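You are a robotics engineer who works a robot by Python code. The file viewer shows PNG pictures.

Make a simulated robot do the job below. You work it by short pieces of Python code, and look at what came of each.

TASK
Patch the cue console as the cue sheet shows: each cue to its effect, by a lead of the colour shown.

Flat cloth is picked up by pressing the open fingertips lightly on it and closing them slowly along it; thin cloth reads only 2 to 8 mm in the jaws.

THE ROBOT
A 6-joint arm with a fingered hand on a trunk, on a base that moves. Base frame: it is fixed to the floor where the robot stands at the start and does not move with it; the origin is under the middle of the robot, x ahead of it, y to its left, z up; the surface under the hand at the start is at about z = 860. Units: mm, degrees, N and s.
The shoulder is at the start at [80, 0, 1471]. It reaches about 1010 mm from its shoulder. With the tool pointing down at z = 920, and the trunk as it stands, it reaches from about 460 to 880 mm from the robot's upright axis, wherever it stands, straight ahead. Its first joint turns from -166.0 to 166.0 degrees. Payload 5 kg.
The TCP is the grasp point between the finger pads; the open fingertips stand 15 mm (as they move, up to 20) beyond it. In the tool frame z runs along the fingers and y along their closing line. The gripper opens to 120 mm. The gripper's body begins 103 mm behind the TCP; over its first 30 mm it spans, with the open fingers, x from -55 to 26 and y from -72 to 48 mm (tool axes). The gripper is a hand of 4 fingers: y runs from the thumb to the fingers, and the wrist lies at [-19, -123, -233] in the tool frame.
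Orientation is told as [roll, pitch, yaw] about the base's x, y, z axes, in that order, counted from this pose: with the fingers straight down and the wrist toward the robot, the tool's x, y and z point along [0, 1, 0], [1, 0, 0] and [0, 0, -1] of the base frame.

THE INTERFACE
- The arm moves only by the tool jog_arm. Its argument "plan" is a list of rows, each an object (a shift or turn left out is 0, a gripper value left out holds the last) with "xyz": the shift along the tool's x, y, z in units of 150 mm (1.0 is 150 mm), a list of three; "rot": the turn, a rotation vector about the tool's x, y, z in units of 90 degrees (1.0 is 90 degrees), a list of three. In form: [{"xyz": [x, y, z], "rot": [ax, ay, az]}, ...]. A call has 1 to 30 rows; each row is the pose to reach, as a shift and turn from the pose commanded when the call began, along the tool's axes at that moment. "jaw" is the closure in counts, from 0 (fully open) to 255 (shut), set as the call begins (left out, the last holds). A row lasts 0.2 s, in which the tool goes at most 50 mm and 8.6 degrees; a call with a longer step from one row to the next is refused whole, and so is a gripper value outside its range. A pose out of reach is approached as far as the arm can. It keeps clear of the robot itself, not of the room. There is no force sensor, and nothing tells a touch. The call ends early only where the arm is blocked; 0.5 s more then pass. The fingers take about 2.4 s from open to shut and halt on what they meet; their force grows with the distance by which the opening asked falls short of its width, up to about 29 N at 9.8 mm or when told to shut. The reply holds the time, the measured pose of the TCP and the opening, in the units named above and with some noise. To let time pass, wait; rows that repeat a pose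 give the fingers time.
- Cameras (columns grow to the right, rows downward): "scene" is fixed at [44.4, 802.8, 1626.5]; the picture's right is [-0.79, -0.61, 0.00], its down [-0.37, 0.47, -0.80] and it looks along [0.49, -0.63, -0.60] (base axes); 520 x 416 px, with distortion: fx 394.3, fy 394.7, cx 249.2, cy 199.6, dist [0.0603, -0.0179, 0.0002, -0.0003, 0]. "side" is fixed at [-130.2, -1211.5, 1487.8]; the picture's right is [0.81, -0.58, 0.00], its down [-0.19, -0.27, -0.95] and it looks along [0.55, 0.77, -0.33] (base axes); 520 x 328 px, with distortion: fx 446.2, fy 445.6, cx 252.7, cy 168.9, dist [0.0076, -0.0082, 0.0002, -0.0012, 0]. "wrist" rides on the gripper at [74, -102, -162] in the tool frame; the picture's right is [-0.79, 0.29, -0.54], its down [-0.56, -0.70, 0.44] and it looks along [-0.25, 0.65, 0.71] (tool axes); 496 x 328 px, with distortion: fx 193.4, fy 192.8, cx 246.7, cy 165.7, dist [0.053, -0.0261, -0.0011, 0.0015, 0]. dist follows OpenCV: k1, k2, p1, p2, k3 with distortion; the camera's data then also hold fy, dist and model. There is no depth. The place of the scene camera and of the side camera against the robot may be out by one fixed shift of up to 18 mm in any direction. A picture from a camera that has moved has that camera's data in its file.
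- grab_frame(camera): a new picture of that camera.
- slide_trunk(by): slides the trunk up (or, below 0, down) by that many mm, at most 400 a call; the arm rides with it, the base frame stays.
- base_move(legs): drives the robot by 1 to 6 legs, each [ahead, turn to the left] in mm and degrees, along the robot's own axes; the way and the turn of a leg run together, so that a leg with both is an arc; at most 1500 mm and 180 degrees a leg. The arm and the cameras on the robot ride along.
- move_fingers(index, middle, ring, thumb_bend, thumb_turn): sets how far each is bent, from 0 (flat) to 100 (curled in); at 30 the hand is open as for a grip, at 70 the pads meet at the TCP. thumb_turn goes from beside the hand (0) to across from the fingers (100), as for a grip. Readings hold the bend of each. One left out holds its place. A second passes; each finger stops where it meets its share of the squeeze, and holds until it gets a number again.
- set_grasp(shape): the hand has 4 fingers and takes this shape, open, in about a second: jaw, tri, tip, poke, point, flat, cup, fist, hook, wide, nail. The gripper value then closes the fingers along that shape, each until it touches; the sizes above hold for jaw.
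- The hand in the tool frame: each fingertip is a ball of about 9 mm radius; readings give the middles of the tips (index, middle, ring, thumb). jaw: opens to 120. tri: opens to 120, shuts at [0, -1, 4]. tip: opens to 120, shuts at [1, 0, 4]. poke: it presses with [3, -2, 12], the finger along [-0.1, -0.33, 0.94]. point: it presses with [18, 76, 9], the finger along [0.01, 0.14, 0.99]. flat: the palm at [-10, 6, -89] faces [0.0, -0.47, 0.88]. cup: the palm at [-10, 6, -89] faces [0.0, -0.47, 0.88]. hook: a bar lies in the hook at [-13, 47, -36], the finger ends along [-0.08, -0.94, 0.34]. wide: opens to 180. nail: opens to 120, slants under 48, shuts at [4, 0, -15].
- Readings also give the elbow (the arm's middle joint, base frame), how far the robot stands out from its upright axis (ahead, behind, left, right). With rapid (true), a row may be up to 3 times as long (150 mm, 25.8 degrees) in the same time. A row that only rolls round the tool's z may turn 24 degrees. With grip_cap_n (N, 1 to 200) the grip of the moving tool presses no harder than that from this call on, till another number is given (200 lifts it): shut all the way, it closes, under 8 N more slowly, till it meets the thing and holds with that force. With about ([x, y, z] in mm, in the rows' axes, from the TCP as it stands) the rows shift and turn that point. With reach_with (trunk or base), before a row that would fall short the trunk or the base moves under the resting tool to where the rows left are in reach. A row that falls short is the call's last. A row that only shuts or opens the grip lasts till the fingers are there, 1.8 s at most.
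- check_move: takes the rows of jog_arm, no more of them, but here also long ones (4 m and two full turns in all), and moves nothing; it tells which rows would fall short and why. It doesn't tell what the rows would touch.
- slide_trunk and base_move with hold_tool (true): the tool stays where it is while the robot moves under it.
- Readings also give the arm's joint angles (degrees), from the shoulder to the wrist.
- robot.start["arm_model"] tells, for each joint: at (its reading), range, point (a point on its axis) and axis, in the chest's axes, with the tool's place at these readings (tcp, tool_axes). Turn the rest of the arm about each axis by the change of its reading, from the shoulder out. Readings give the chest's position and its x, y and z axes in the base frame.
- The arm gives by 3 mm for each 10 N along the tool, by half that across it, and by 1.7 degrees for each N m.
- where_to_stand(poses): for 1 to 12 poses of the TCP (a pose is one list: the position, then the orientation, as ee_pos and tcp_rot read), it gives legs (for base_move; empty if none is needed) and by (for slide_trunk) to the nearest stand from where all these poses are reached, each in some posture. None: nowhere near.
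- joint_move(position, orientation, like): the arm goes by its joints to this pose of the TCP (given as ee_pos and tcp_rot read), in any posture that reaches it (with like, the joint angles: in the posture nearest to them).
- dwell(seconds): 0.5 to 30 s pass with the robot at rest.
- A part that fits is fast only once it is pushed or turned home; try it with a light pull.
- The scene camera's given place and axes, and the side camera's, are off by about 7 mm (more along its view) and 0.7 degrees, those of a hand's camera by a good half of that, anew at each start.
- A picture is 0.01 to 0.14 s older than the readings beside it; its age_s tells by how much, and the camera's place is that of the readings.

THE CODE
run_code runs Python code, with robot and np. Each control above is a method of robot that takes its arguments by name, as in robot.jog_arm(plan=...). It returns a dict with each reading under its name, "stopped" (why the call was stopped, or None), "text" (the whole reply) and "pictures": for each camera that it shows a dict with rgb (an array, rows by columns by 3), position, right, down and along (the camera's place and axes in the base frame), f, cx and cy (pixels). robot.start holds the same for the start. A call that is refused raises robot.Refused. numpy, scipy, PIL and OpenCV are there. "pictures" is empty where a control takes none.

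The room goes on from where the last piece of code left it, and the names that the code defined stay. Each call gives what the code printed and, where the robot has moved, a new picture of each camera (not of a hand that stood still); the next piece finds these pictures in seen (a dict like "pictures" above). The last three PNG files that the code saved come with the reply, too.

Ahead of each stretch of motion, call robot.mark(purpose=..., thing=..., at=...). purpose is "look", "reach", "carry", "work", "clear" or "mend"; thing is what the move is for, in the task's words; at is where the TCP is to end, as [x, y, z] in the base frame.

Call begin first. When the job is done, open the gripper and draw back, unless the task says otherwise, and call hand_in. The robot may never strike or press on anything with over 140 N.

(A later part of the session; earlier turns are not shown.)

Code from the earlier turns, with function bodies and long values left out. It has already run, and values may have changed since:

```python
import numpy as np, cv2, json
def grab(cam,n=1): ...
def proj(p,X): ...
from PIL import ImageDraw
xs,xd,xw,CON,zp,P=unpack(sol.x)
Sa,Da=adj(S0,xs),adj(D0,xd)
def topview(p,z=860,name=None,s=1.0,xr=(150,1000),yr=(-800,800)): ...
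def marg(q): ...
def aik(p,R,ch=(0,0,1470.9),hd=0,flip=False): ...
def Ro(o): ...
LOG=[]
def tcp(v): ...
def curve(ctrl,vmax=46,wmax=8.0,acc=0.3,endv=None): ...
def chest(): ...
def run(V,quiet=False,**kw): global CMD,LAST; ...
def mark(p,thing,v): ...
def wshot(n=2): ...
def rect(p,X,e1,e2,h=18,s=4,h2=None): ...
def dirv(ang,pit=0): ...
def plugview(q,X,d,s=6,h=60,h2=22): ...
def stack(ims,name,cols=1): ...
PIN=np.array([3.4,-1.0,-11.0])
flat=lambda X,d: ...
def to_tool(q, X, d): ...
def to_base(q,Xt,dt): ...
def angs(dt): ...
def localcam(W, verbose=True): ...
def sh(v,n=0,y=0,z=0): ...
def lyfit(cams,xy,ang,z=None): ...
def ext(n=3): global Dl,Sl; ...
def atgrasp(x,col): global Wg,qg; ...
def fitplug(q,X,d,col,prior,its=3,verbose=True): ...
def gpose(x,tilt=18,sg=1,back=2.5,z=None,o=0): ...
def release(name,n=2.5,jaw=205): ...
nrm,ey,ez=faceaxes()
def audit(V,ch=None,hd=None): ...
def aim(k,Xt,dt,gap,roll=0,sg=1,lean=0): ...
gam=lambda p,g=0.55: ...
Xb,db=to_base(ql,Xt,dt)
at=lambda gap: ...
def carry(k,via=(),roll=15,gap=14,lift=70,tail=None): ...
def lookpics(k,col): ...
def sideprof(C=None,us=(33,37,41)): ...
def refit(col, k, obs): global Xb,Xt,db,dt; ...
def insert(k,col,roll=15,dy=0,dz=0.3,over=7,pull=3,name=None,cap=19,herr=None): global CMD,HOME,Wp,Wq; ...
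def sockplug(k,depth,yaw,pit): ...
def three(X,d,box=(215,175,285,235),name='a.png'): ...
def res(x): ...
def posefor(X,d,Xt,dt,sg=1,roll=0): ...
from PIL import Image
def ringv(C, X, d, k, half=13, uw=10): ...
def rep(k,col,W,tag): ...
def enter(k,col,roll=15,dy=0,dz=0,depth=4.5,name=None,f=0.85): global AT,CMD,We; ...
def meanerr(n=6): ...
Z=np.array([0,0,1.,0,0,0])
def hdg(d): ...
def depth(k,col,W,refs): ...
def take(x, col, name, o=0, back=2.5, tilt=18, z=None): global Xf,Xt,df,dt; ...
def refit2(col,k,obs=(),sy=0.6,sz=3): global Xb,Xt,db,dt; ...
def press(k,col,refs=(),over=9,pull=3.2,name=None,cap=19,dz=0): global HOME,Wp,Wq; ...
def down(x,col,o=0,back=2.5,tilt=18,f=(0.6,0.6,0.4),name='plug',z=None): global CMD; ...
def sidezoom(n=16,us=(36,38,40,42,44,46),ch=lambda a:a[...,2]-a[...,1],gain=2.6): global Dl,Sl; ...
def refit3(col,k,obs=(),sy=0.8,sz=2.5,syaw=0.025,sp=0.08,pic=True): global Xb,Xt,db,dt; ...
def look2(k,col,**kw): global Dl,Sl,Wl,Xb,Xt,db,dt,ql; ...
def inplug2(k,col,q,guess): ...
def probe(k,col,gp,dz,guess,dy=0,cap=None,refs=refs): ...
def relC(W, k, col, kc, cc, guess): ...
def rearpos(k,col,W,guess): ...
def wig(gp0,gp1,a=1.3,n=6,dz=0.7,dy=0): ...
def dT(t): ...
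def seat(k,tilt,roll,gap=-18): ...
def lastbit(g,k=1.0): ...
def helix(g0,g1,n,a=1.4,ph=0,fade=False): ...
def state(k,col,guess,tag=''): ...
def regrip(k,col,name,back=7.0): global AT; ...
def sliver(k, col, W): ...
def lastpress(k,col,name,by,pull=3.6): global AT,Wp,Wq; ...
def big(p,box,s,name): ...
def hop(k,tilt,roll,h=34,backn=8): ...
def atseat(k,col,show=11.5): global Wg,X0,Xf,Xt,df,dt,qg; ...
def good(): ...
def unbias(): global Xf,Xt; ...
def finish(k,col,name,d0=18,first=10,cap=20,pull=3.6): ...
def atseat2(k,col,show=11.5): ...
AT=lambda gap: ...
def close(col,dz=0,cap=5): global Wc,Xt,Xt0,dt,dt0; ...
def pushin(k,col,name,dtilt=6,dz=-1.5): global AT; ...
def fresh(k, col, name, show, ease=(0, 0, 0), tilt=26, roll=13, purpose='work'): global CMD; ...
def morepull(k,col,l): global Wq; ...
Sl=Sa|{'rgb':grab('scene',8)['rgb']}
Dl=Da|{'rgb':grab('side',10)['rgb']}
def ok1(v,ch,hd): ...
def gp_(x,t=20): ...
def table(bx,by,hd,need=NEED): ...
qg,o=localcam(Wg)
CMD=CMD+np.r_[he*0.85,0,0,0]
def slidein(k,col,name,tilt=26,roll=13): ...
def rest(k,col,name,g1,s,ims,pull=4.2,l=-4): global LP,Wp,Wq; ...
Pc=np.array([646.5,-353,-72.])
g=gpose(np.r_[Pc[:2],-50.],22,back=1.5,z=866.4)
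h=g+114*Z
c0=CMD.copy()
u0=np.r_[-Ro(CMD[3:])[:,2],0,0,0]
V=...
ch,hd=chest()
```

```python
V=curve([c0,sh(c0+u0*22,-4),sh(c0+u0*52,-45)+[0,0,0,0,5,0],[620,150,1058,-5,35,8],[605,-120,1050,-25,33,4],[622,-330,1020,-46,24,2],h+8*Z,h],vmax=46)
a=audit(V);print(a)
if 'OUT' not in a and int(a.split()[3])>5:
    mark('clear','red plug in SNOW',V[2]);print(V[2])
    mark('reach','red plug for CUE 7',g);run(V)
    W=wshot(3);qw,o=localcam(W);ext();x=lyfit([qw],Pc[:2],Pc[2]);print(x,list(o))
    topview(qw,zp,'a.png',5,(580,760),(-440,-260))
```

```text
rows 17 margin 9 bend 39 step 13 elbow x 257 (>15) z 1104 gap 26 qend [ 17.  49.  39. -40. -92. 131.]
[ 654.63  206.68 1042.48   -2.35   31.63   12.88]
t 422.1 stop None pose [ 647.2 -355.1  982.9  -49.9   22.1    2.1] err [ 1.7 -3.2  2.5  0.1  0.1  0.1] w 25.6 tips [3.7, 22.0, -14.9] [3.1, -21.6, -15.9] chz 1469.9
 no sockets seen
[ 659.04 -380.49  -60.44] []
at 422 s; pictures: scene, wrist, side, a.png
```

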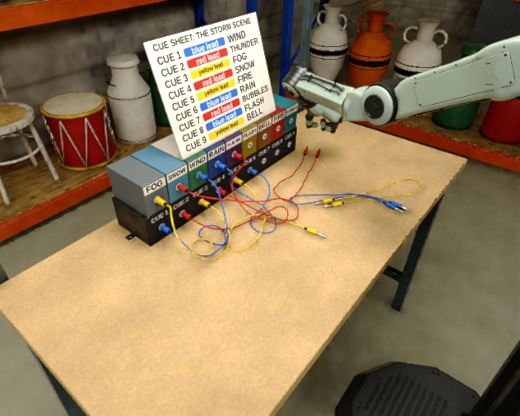

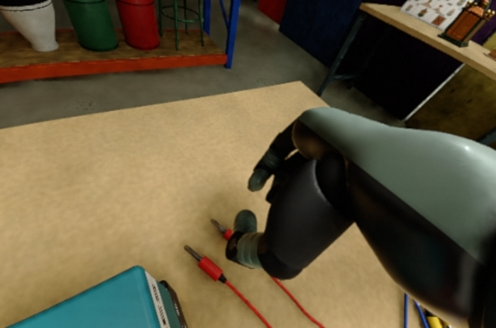

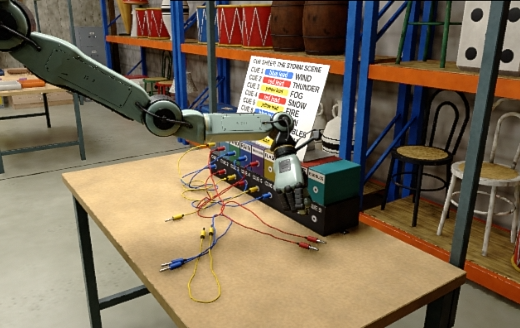

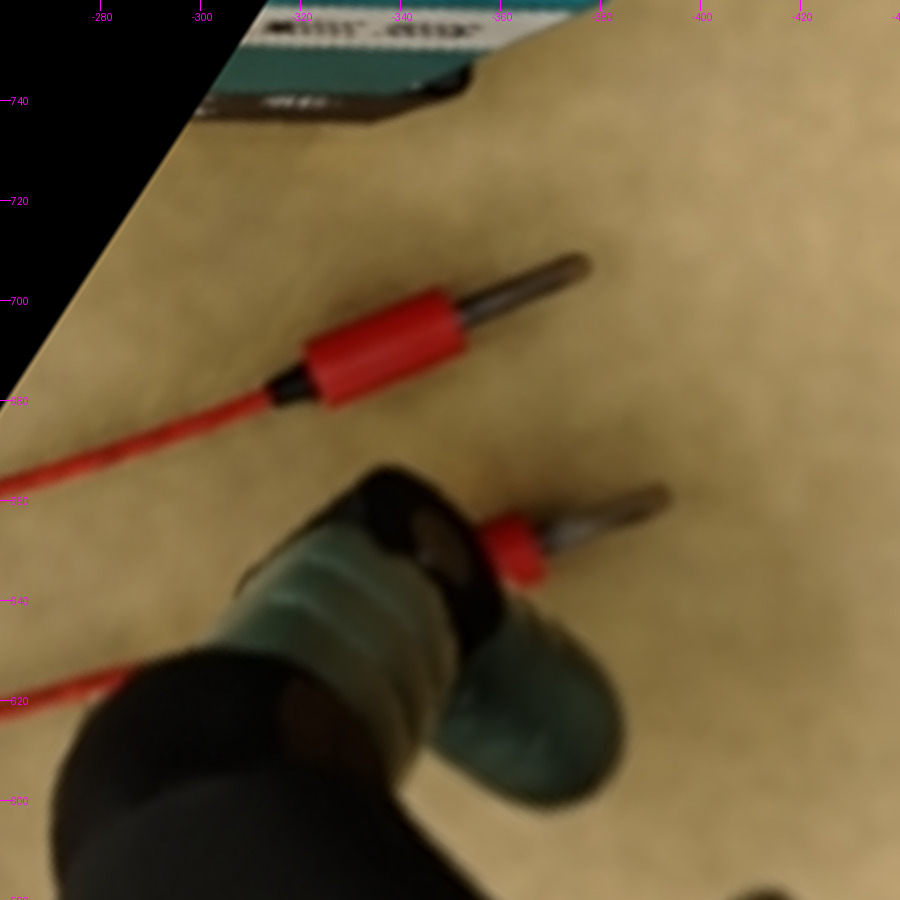

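```python
ext(10)
def ov(C,box,s,pts):
    im=Image.fromarray(np.clip(gam(C,0.6)['rgb'][box[1]:box[3],box[0]:box[2]],0,255).astype(np.uint8)).resize(((box[2]-box[0])*s,(box[3]-box[1])*s),Image.BICUBIC);d=ImageDraw.Draw(im)
    for u,v in proj(C,pts): x,y=(u+.5-box[0])*s,(v+.5-box[1])*s;d.ellipse([x-3,y-3,x+3,y+3],fill=(255,0,255))
    return im
cp=qw['position'];print(cp);pts=[cp,cp+[20,0,0],cp+[0,0,20],cp-qw['along']*20]
stack([ov(Dl,(260,100,350,190),10,pts),ov(Sl,(260,50,350,140),10,pts)],'a.png',2)
```

```text
[ 724.34 -301.1  1148.94]
at 422 s; pictures: a.png
```

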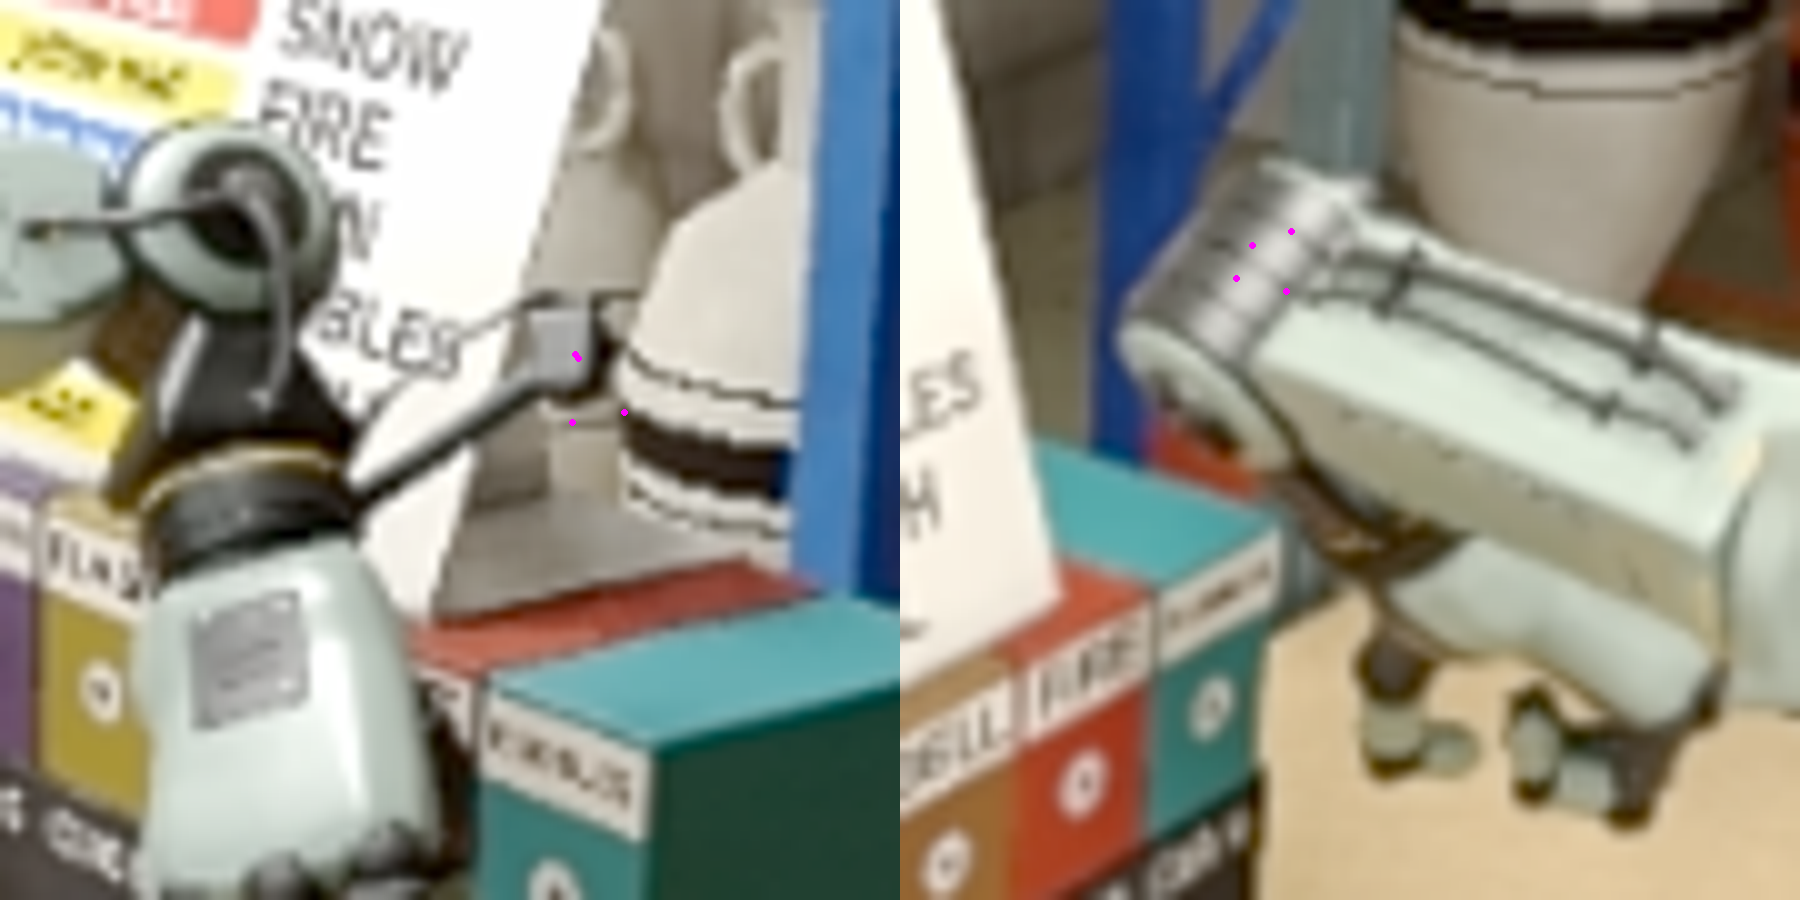

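```python
ax_=np.array([[-0.79,0.29,-0.54],[-0.56,-0.70,0.44],[-0.25,0.65,0.71]]);cc=np.array([74,-102,-162.])-22*ax_[2]
CB=np.array([cc+a*15*ax_[0]+b*13*ax_[1]+c*14*ax_[2] for a in(-1,1) for b in(-1,1) for c in(-1,1)])
def camgap(v):
    H=tcp(v)+np.r_[CB,[[74,-102,-162.]]]@Ro(v[3:]).T
    dx=742+0.02*H[:,1]-H[:,0];dz=H[:,2]-1060
    d=np.where(dz<0,dx,np.hypot(np.maximum(dx,0),dz))
    s=np.where((H[:,1]>-235)&(H[:,1]<225)&(H[:,2]>1050),755+(H[:,2]-1060)*0.3-H[:,0],99)
    return min(d.min(),s.min())
ch,hd=chest()
for tl,ro in ((22,2),(24,3),(25,5),(26,6)):
    print(tl,ro,[(ps,round(camgap(np.r_[647,-352,866.4,ps,tl,ro]))) for ps in (-50,-45,-40,-35,-30)])
print('earlier C-row flush',camgap(seat('C4',24,15,-30)),'E-row',camgap(seat('E4',24,15,-30)))
```

```text
22 2 [(-50, -22), (-45, -15), (-40, -8), (-35, 1), (-30, 10)]
24 3 [(-50, -16), (-45, -9), (-40, -1), (-35, 8), (-30, 17)]
25 5 [(-50, 1), (-45, 1), (-40, 6), (-35, 14), (-30, 23)]
26 6 [(-50, 3), (-45, 4), (-40, 11), (-35, 19), (-30, 27)]
earlier C-row flush 19.61750674292648 E-row 48.11762644346891
at 422 s; pictures: none, as the robot has not moved
```

```python
Pc=np.array([647.5,-352.5,-72.])
g=np.r_[Pc[:2],866.6,-32,24,3];print(camgap(g),audit([g]))
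for x_,ps in ((610,-45),(600,-50),(590,-55),(580,-60)): v=np.r_[x_,-345,866.3,ps,20,0];print(x_,ps,round(camgap(v)),audit([v]))
h=g+24*Z;V=curve([CMD,np.r_[646,-352,950,-34,24,3],h+12*Z,h],vmax=30);print([round(camgap(v)) for v in V],audit(V))
mark('reach','red plug for CUE 7',g);run(V,jaw=192)
Xf,df,Xt,dt=atgrasp(Pc,'r');print('he',to_base(qg,PIN,nrm)[0]-CMD[:3]);plugview(qg,Xf,df,s=7,h=60,h2=45).save('a.png')
```

```text
12.557709772821 rows 1 margin 30 bend 32 step 0 elbow x 367 (>15) z 1195 gap 38 qend [ 19.  42.  32. -42. -67. 127.]
610 -45 13 rows 1 margin 19 bend 21 step 0 elbow x 393 (>15) z 1226 gap 45 qend [ 17.  48.  21. -43. -76. 138.]
600 -50 16 OUT OF REACH at rows [0]
590 -55 20 OUT OF REACH at rows [0]
580 -60 25 OUT OF REACH at rows [0]
[81, 68, 46, 28, 21, 20] rows 6 margin 24 bend 41 step 6 elbow x 352 (>15) z 1178 gap 37 qend [ 19.  40.  41. -41. -72. 122.]
t 423.8 stop None pose [ 650.8 -354.   891.4  -31.9   24.2    2.9] err [ 3.3 -1.5  0.8  0.1  0.2 -0.1] w 28.6 tips [3.5, 23.7, -15.7] [3.0, -24.6, -15.5] chz 1469.9
 no sockets seen
 fit cost 1.6 pin n=10 rms 0.11 body n=3 w 13.5 tip 44.8 front 15.8 rear -16.2
 plug [ 646.02 -352.07  867.17] ang -69.3 in tool [-12.36   0.08  11.52] [22.01 37.5 ]
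he [ 2.8  -2.49  3.58]
at 424 s; pictures: scene, wrist, side, a.png
```

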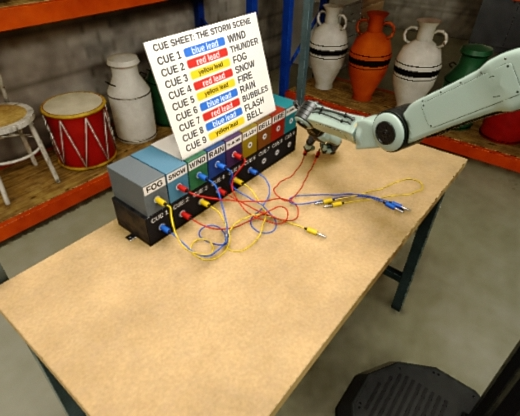

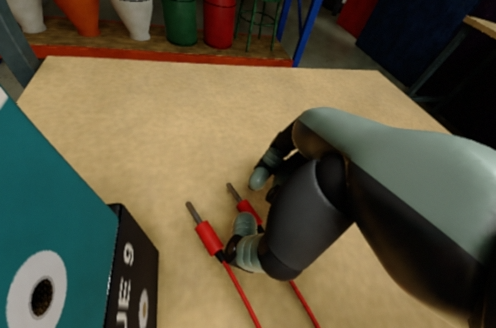

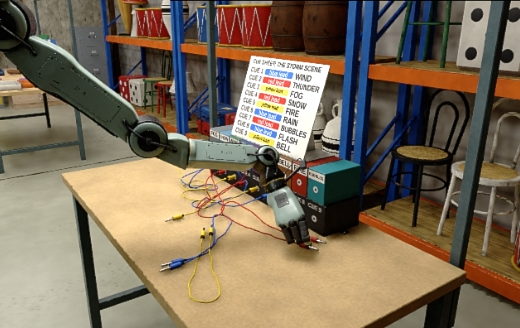

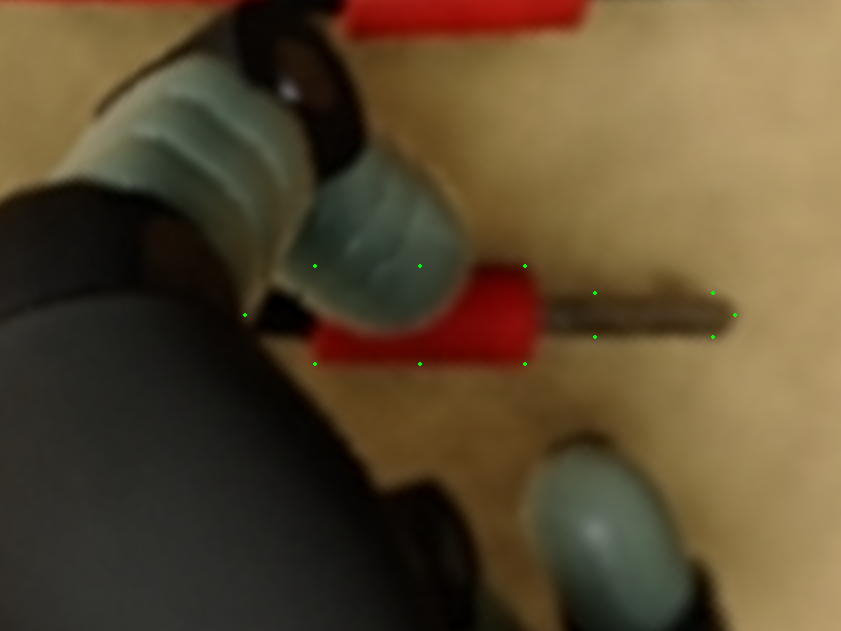

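```python
CMD=CMD+np.r_[2.8,-2.0,1.8,0,0,0]
g=np.r_[646.0,-352.0,866.7,-33,24,3];print(camgap(g))
run([g+14*Z,g+7*Z,g+2.5*Z,g])
Xf,df,Xt,dt=atgrasp(np.r_[Xf[:2],hdg(df)],'r');print('he',to_base(qg,PIN,nrm)[0]-CMD[:3]);plugview(qg,Xf,df,s=7,h=60,h2=45).save('a.png')
if abs(Xt[1]+1)<4 and abs(Xt[0]-3.4)<3.5 and abs(Xt[2]+10.6)<2.5:
    run([g],jaw=255,grip_cap_n=4)
    e=np.r_[612,-342,867.4,-36,22,1];mark('carry','red plug for CUE 7, away from the console',e)
    run([g+(e-g)*f for f in (0.15,0.4,0.7,0.92,1)],grip_cap_n=4)
    W=wshot(3);qw,o=localcam(W);X_,d_=fitplug(qw,np.r_[e[:2],zp],dirv(-45),'r',flat);Xt,dt=to_tool(qw,X_,d_);print(X_,hdg(d_),Xt,angs(dt));plugview(qw,X_,d_,s=7,h=60,h2=45).save('b.png')
```

```text
12.255449357004977
t 425.1 stop None pose [ 646.3 -351.9  866.5  -32.8   24.4    2.8] err [ 0.3  0.1 -0.2  0.2  0.4 -0.2] w 28.8 tips [3.5, 23.7, -15.7] [3.0, -24.6, -15.5] chz 1470.0
 no sockets seen
 fit cost 3.3 pin n=3 rms 0.23 body n=2 w 13.5 tip 44.2 front 15.9 rear -16.1
 plug [ 645.62 -352.35  867.17] ang -69.0 in tool [  4.    -1.51 -11.16] [22.15 36.3 ]
he [-1.05 -0.51  0.05]
t 426.2 stop None pose [ 646.5 -351.7  865.8  -32.6   24.2    2.8] err [ 0.5  0.3 -0.9  0.4  0.2 -0.2] w 16.9 tips [5.1, 15.0, -14.7] [3.4, -18.9, -16.8] chz 1469.9
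t 427.7 stop None pose [ 612.2 -342.7  867.2  -35.5   22.3    1. ] err [ 0.2 -0.7 -0.2  0.5  0.3  0. ] w 11.1 tips [5.4, 13.2, -14.7] [2.7, -16.5, -16.6] chz 1469.9
 no sockets seen
 fit cost 2.1 pin n=3 rms 0.22 body n=3 w 13.9 tip 45.5 front 15.6 rear -16.1
[ 612.14 -340.81  867.17] -39.64916348311935 [  2.13  -3.14 -11.35] [22.17  4.22]
at 428 s; pictures: scene, wrist, side, a.png, b.png
```

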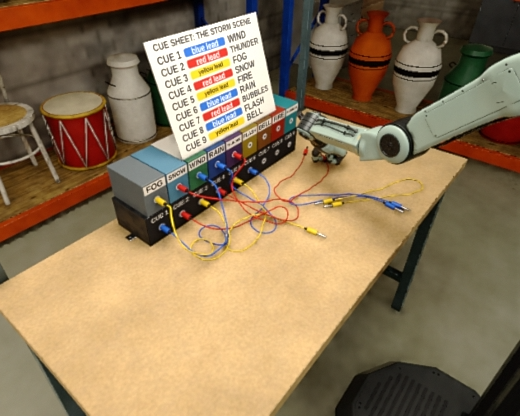

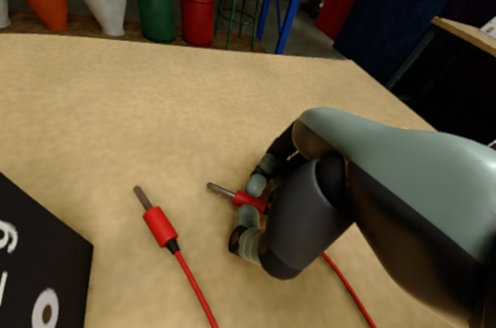

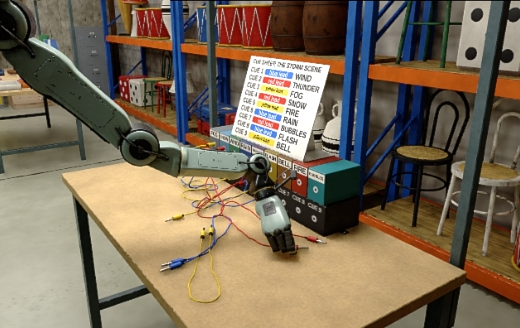

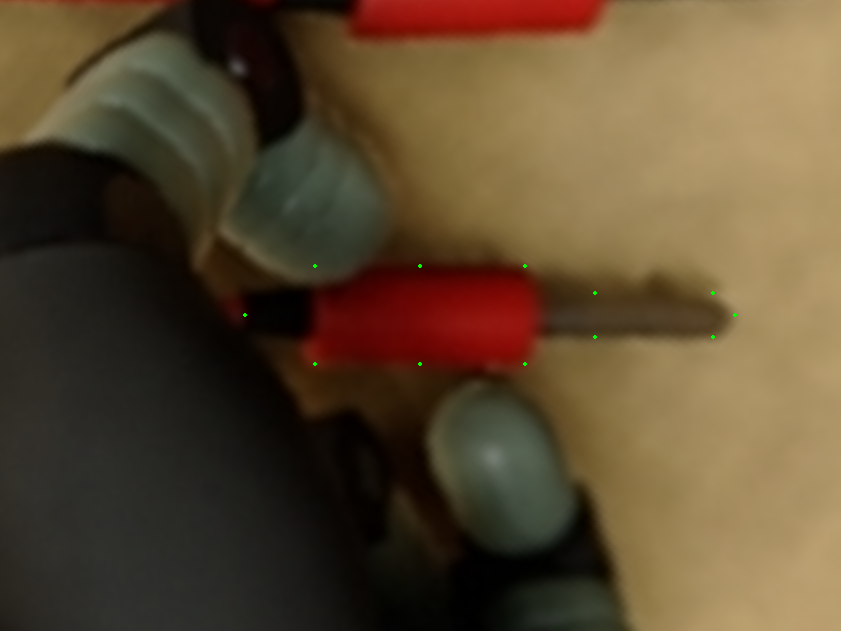

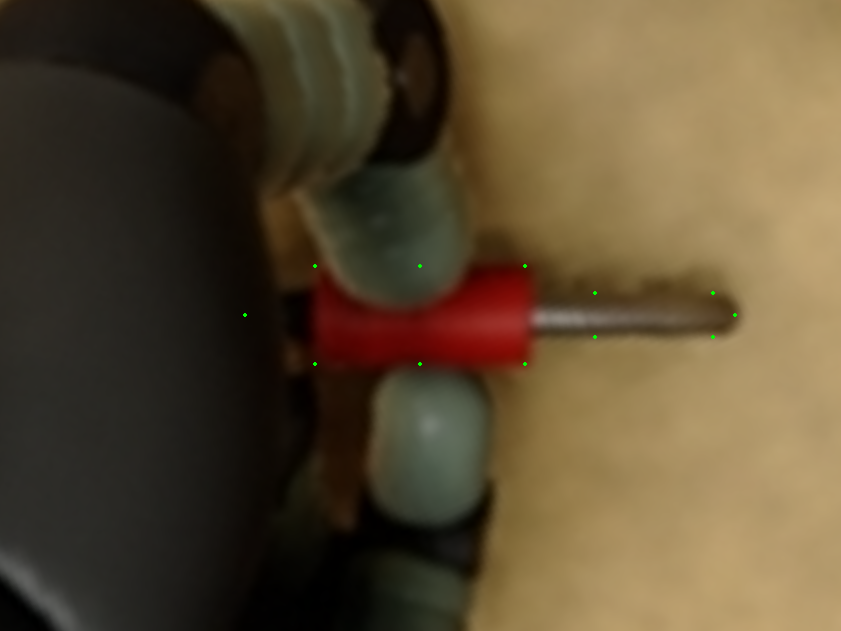

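```python
w=close('r',dz=-0.6,cap=6)
k='C7';e=aim(k,Xt,dt,31,15);V,pi=carry(k,via=[],lift=55,tail=[sh(e,-40,-90,22)+[0,0,0,-12,0,-5],sh(e,-28,-8,3)]);print(audit(V),min(camgap(v) for v in V));print(V.round(0))
if 6<w<13:
    mark('carry','red plug into CUE 7',pi);run(V,grip_cap_n=9);look2(k,'r',syaw=0.04)
```

```text
fit cost 0.7 pin n=2 rms 0.08 body n=3 w 13.9 tip 45.4 front 15.7 rear -16.3
 closed w 11.0 [5.4, 13.2, -14.7] [2.7, -16.5, -16.6] in tool [  2.01  -2.54 -10.75] [22.25  2.91] ym -2.6 hz 11.3/10.7
rows 14 margin 32 bend 45 step 10 elbow x 251 (>15) z 1100 gap 53 qend [  8.  25.  72. -20. -75.  92.] 32.179251393173104
[[ 612. -342.  874.  -36.   22.    1.]
 [ 612. -342.  882.  -36.   22.    1.]
 [ 612. -340.  895.  -35.   22.    1.]
 [ 614. -321.  913.  -31.   22.    3.]
 [ 617. -290.  920.  -25.   22.    5.]
 [ 621. -258.  921.  -18.   23.    7.]
 [ 625. -224.  919.  -11.   23.   10.]
 [ 631. -190.  915.   -5.   23.   12.]
 [ 641. -160.  909.   -0.   23.   14.]
 [ 655. -144.  906.    2.   23.   15.]
 [ 664. -140.  904.    2.   23.   15.]
 [ 672. -140.  904.    2.   23.   15.]
 [ 678. -140.  904.    2.   23.   15.]
 [ 681. -140.  904.    2.   23.   15.]]
t 431.1 stop None pose [ 680.7 -139.2  902.5    1.9   23.2   14.9] err [-0.6  1.2 -1.7  0.   0.2 -0. ] w 7.5 tips [4.2, 12.3, -14.8] [2.0, -17.4, -16.1] chz 1469.9
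 sockets ['C7', 'C8', 'E7'] shift [-0.29  1.14  0.57  0.01 -0.01  0.02] cost 1.3
 fit cost 1.6 pin n=11 rms 0.07 body n=3 w 13.6 tip 46.2 front 15.6 rear -15.6
 ym -3.4 in hand [ 2.13 -3.35 -9.46] [22.77  0.96] tip rel socket [-14.09   2.86  -1.71] yaw,pitch [2.12 0.12]
 hand err [-0.6  0.1 -0.9]
at 431 s; pictures: scene, wrist, side, b.png
```

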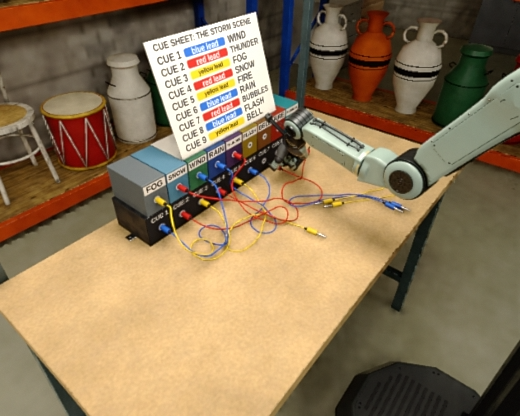

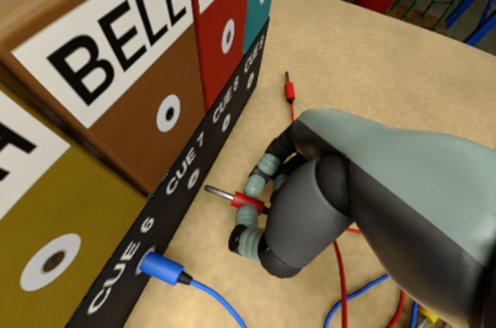

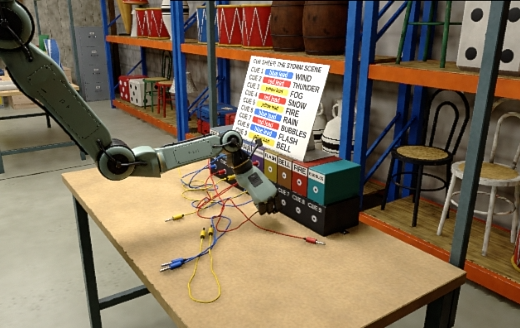

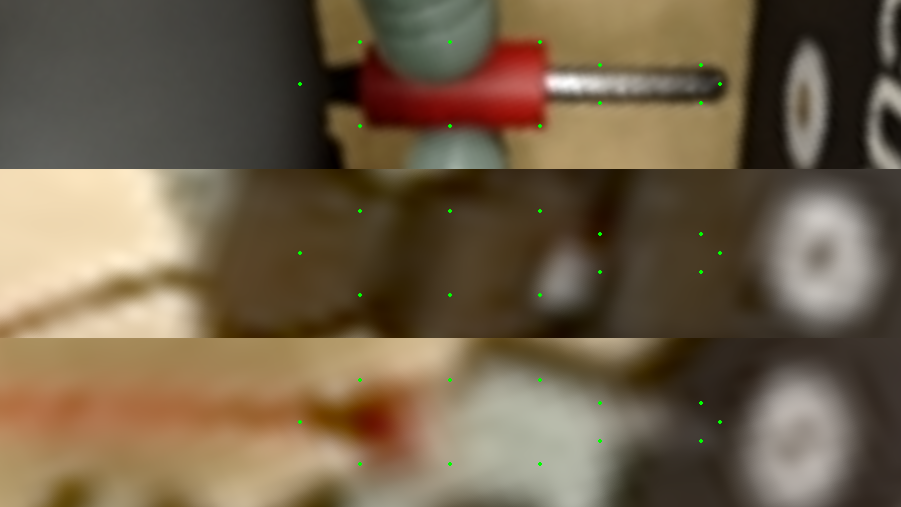

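```python
Dl=Da|{'rgb':grab('side',30)['rgb']};Sl=Sa|{'rgb':grab('scene',20)['rgb']}
def strips(X,d,hi=(90,200),name='a.png',u0=20,h=55):
    ims=[]
    for C,m in zip((Dl,Sl),hi):
        e2=np.cross(X-C['position'],d);e2/=np.linalg.norm(e2);a,_=rect(C,X+u0*d,d,e2,h,10,18);a=255*np.clip(a/m,0,1)**0.8
        im=Image.fromarray(a.astype(np.uint8));dr=ImageDraw.Draw(im)
        for u in (-25,-15,0,15,30,45): x=(u-u0+h)*10;dr.ellipse([x-2,178,x+2,182],fill=(0,255,0))
        ims.append(im);print('e2',e2.round(2))
    stack(ims,name)
strips(Xb,db)
for C,us in ((Dl,(32,36,40,43)),(Sl,(-30,-24,-20,-13,30,34,38,42))):
    e2=np.cross(Xb-C['position'],db);e2/=np.linalg.norm(e2);a,_=rect(C,Xb,db,e2,60,1,8);print(np.arange(-8,9))
    for u in us: print(u,a[:,60+u].mean(1).round().astype(int),(a[:,60+u,0]-a[:,60+u,1]).round().astype(int))
    print('ring',ringv(C,Xb,db,'C7')[:2])
```

```text
e2 [ 0.01 -0.49 -0.87]
e2 [ 0.01 -0.6   0.8 ]
[-8 -7 -6 -5 -4 -3 -2 -1  0  1  2  3  4  5  6  7  8]
32 [21 20 19 19 19 20 22 25 27 28 28 27 26 25 25 24 24] [6 7 7 7 7 7 7 8 8 7 7 7 7 7 7 7 7]
36 [24 22 21 20 21 21 22 22 22 22 22 22 22 22 22 22 22] [8 8 8 8 8 8 8 8 8 8 8 8 8 8 8 8 8]
40 [20 19 19 19 20 20 21 21 22 22 22 22 21 21 20 20 20] [9 9 9 9 9 9 9 9 9 9 9 9 9 9 9 9 9]
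43 [19 19 19 18 18 18 19 20 20 21 21 20 20 19 19 19 19] [9 9 9 9 9 9 9 9 9 9 9 9 9 9 9 9 9]
ring (np.float64(61.78981200521016), np.float64(0.1875358782669101))
[-8 -7 -6 -5 -4 -3 -2 -1  0  1  2  3  4  5  6  7  8]
-30 [ 86  88  89  87  81  71  63  61  68  81  95 109 116 118 118 120 122] [38 41 44 47 52 55 58 59 59 58 55 51 47 43 40 35 33]
-24 [ 97  94  85  72  59  49  45  47  57  71  89 105 117 125 130 129 118] [35 36 39 42 44 47 48 49 49 48 46 44 41 37 34 32 28]
-20 [112 110 106  96  76  55  37  27  29  43  66  91 114 130 136 127 107] [33 34 35 36 37 38 38 39 39 39 38 36 34 32 30 26 24]
-13 [98 83 66 54 41 29 22 20 20 22 27 35 45 53 56 59 64] [41 43 46 48 49 52 54 54 55 54 54 53 50 45 41 35 28]
30 [18 14 18 27 38 51 64 71 73 68 61 51 41 35 28 22 16] [11 10  9  9  9  8  8  7  7  6  5  4  3  3  2  2  2]
34 [ 5  7 12 18 28 37 46 51 51 47 40 34 27 21 13 11 11] [9 8 8 8 8 8 8 8 7 7 6 6 5 5 4 4 4]
38 [ 7  9 10 11 14 17 21 23 24 25 25 24 21 18 16 15 14] [6 6 6 6 6 6 6 6 6 5 5 5 5 4 4 4 4]
42 [11 11 10 10  9 10 11 14 17 20 23 22 20 16 13 12 12] [5 5 5 5 5 4 4 4 4 4 4 4 4 4 4 5 5]
ring (np.float64(58.023801861258555), np.float64(3.3717573506463117))
at 431 s; pictures: a.png
```

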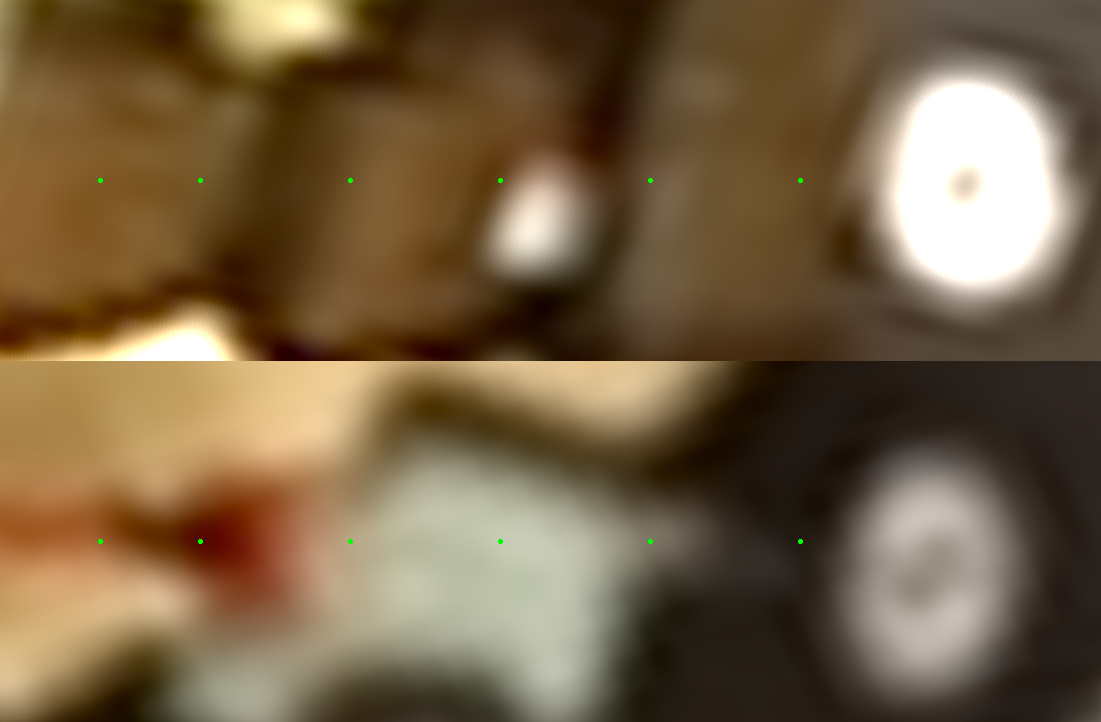

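```python
refit3('r',k,[(Sl,-20,-0.7,0.6),(Sl,36,0.2,0.8)],syaw=0.04,pic=False)
enter(k,'r',roll=15,name='red plug into CUE 7',f=0.9)
```

```text
fit cost 1.6 pin n=11 rms 0.05 body n=3 w 13.6 tip 46.1 front 15.5 rear -15.7
 ym -3.4 in hand [ 1.92 -3.16 -9.12] [21.73  0.46] tip rel socket [-14.16   2.95  -1.25] yaw,pitch [2.34 1.25]
  rows 1 margin 42 bend 60 step 0 elbow x 332 (>15) z 1149 gap 16 qend [  7.  33.  60. -22. -73.  96.]
t 432.6 stop None pose [ 699.9 -141.   906.8   -0.4   22.    14.8] err [ 0.8  0.9  1.3  0.3  0.1 -0.2] w 7.5 tips [4.2, 12.3, -14.8] [2.0, -17.4, -16.1] chz 1469.9
  entered slip -0.1 side [-0.3 -0.2 -0.2] pin [-0.4 -0.4 -0.2 -0.4] showing 22.7 (hc 33) abs 22.7 load [-0.3  0.4  0.8] w 7.5
at 433 s; pictures: scene, wrist, side, a.png
```

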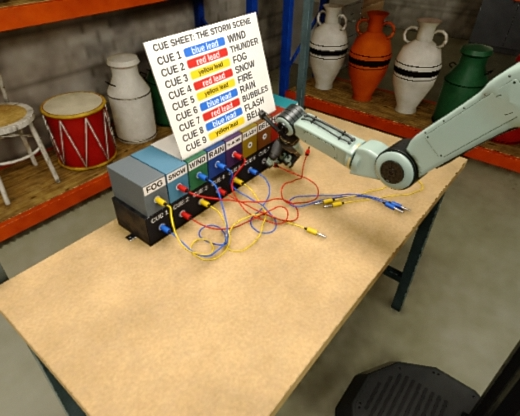

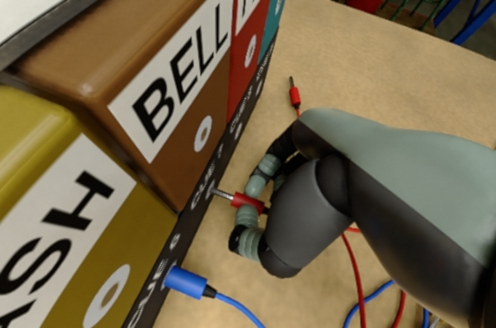

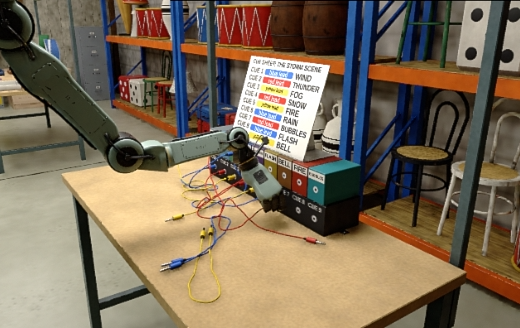

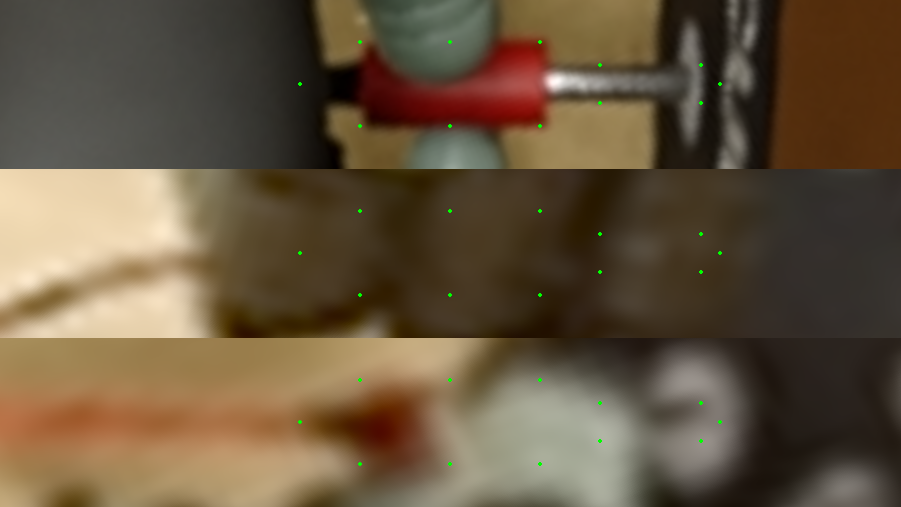

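```python
cg=camgap(AT(-21.3));print(cg,camgap(seat(k,26,15,-34)))
if cg>7: print(slidein(k,'r','red plug in CUE 7',tilt=26,roll=15))
```

```text
23.669453390943886 26.497657941753687
  slid in showing 11.9 (front says 12.8) load [-3.4  0.  -0.5] [-3.8  0.2 -0.8] in tool [ 1.6 -3.3 -9.8] w 7.3
 sockets ['E7'] shift [ 1.02  0.42 -0.4  -0.01  0.01 -0.01] cost 0.6
 fit cost 0.4 pin n=1 rms 0.00 body n=3 w 13.5 tip nan front 15.7 rear -16.3
 off [ 0.6  0.7 -0. ] hdg -1.2 in tool [ 7.61 -2.56 -9.69] [25.87  0.45] he [-0.1  0.1  1.3]
 unbiased [  6.58  -2.57 -10.19]
t 437.2 stop None pose [ 707.6 -140.7  900.    -0.8   25.9   15.1] err [-0.1 -1.4  0.5  0.3 -0.1  0.1] w 8.9 tips [6.7, 11.9, -14.9] [2.8, -17.4, -17.5] chz 1471.0
 fix [ 0.   0.8 -1.9] depth 17.5 rows 2 margin 46 bend 59 step 2 elbow x 321 (>15) z 1142 gap 11 qend [  7.  32.  59. -23. -68. 100.]
  half showing 6.0 (front says 6.6) load [-3.6 -1.2  0.5] [-4.1 -2.3  0.3] in tool [  7.9  -1.9 -12.9] w 8.8
  pressed showing -0.5 (front says 0.6) load [-6.   0.7 -0.4] [-5.4 -0.3  0.6] in tool [  8.4  -1.6 -13.8] w 9.1
  pulled showing 0.0 (front says 0.7) load [1.3 0.  1.7] [ 1.6 -0.7  0.1] in tool [  9.7  -1.5 -10.7] w 7.4
True
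at 441 s; pictures: scene, wrist, side, b.png, a.png
```

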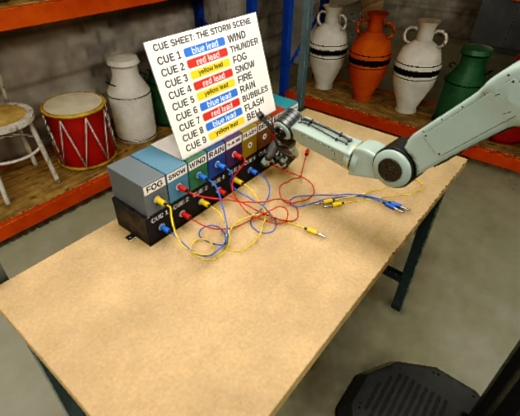

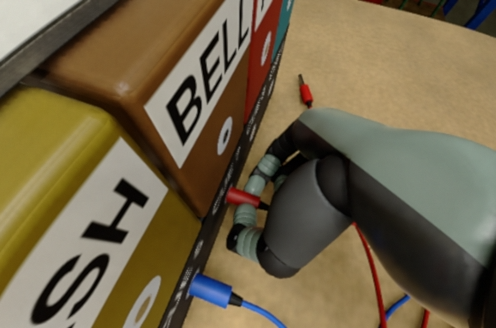

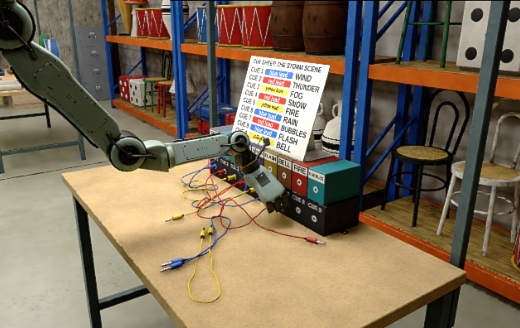

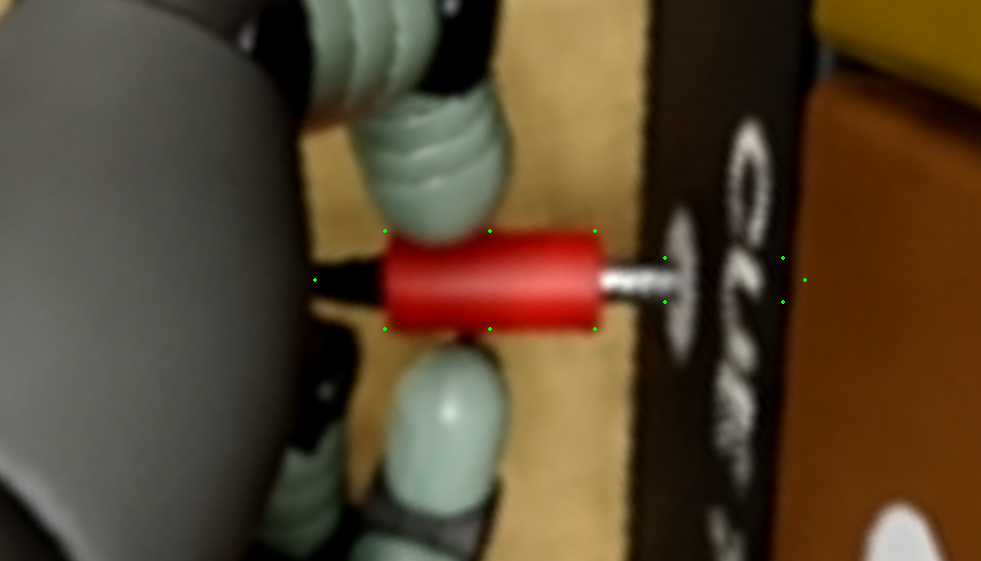

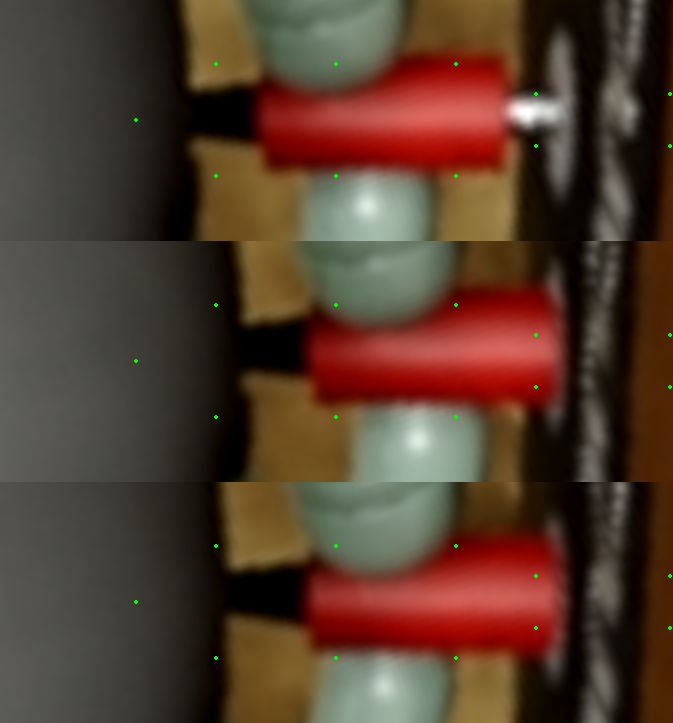

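```python
release('red plug in CUE 7',1.5,jaw=203)
ext(16)
stack([topview(gam(Sl,0.8),zp,None,2.6,(240,620),(-330,-20)),topview(gam(Dl,0.8),zp,None,2.6,(240,620),(-330,-20))],'a.png',2)
y1=lyfit([Sl,Dl],(472,-122),60);y2=lyfit([Sl,Dl],(441,-126),60);print(y1,y2)
big(gam(Dl,0.8),(150,190,270,310),9,'b.png')
```

```text
[ 465.35 -119.83   38.4 ] [ 442.09 -125.87   61.06]
at 442 s; pictures: scene, wrist, side, a.png, b.png
```

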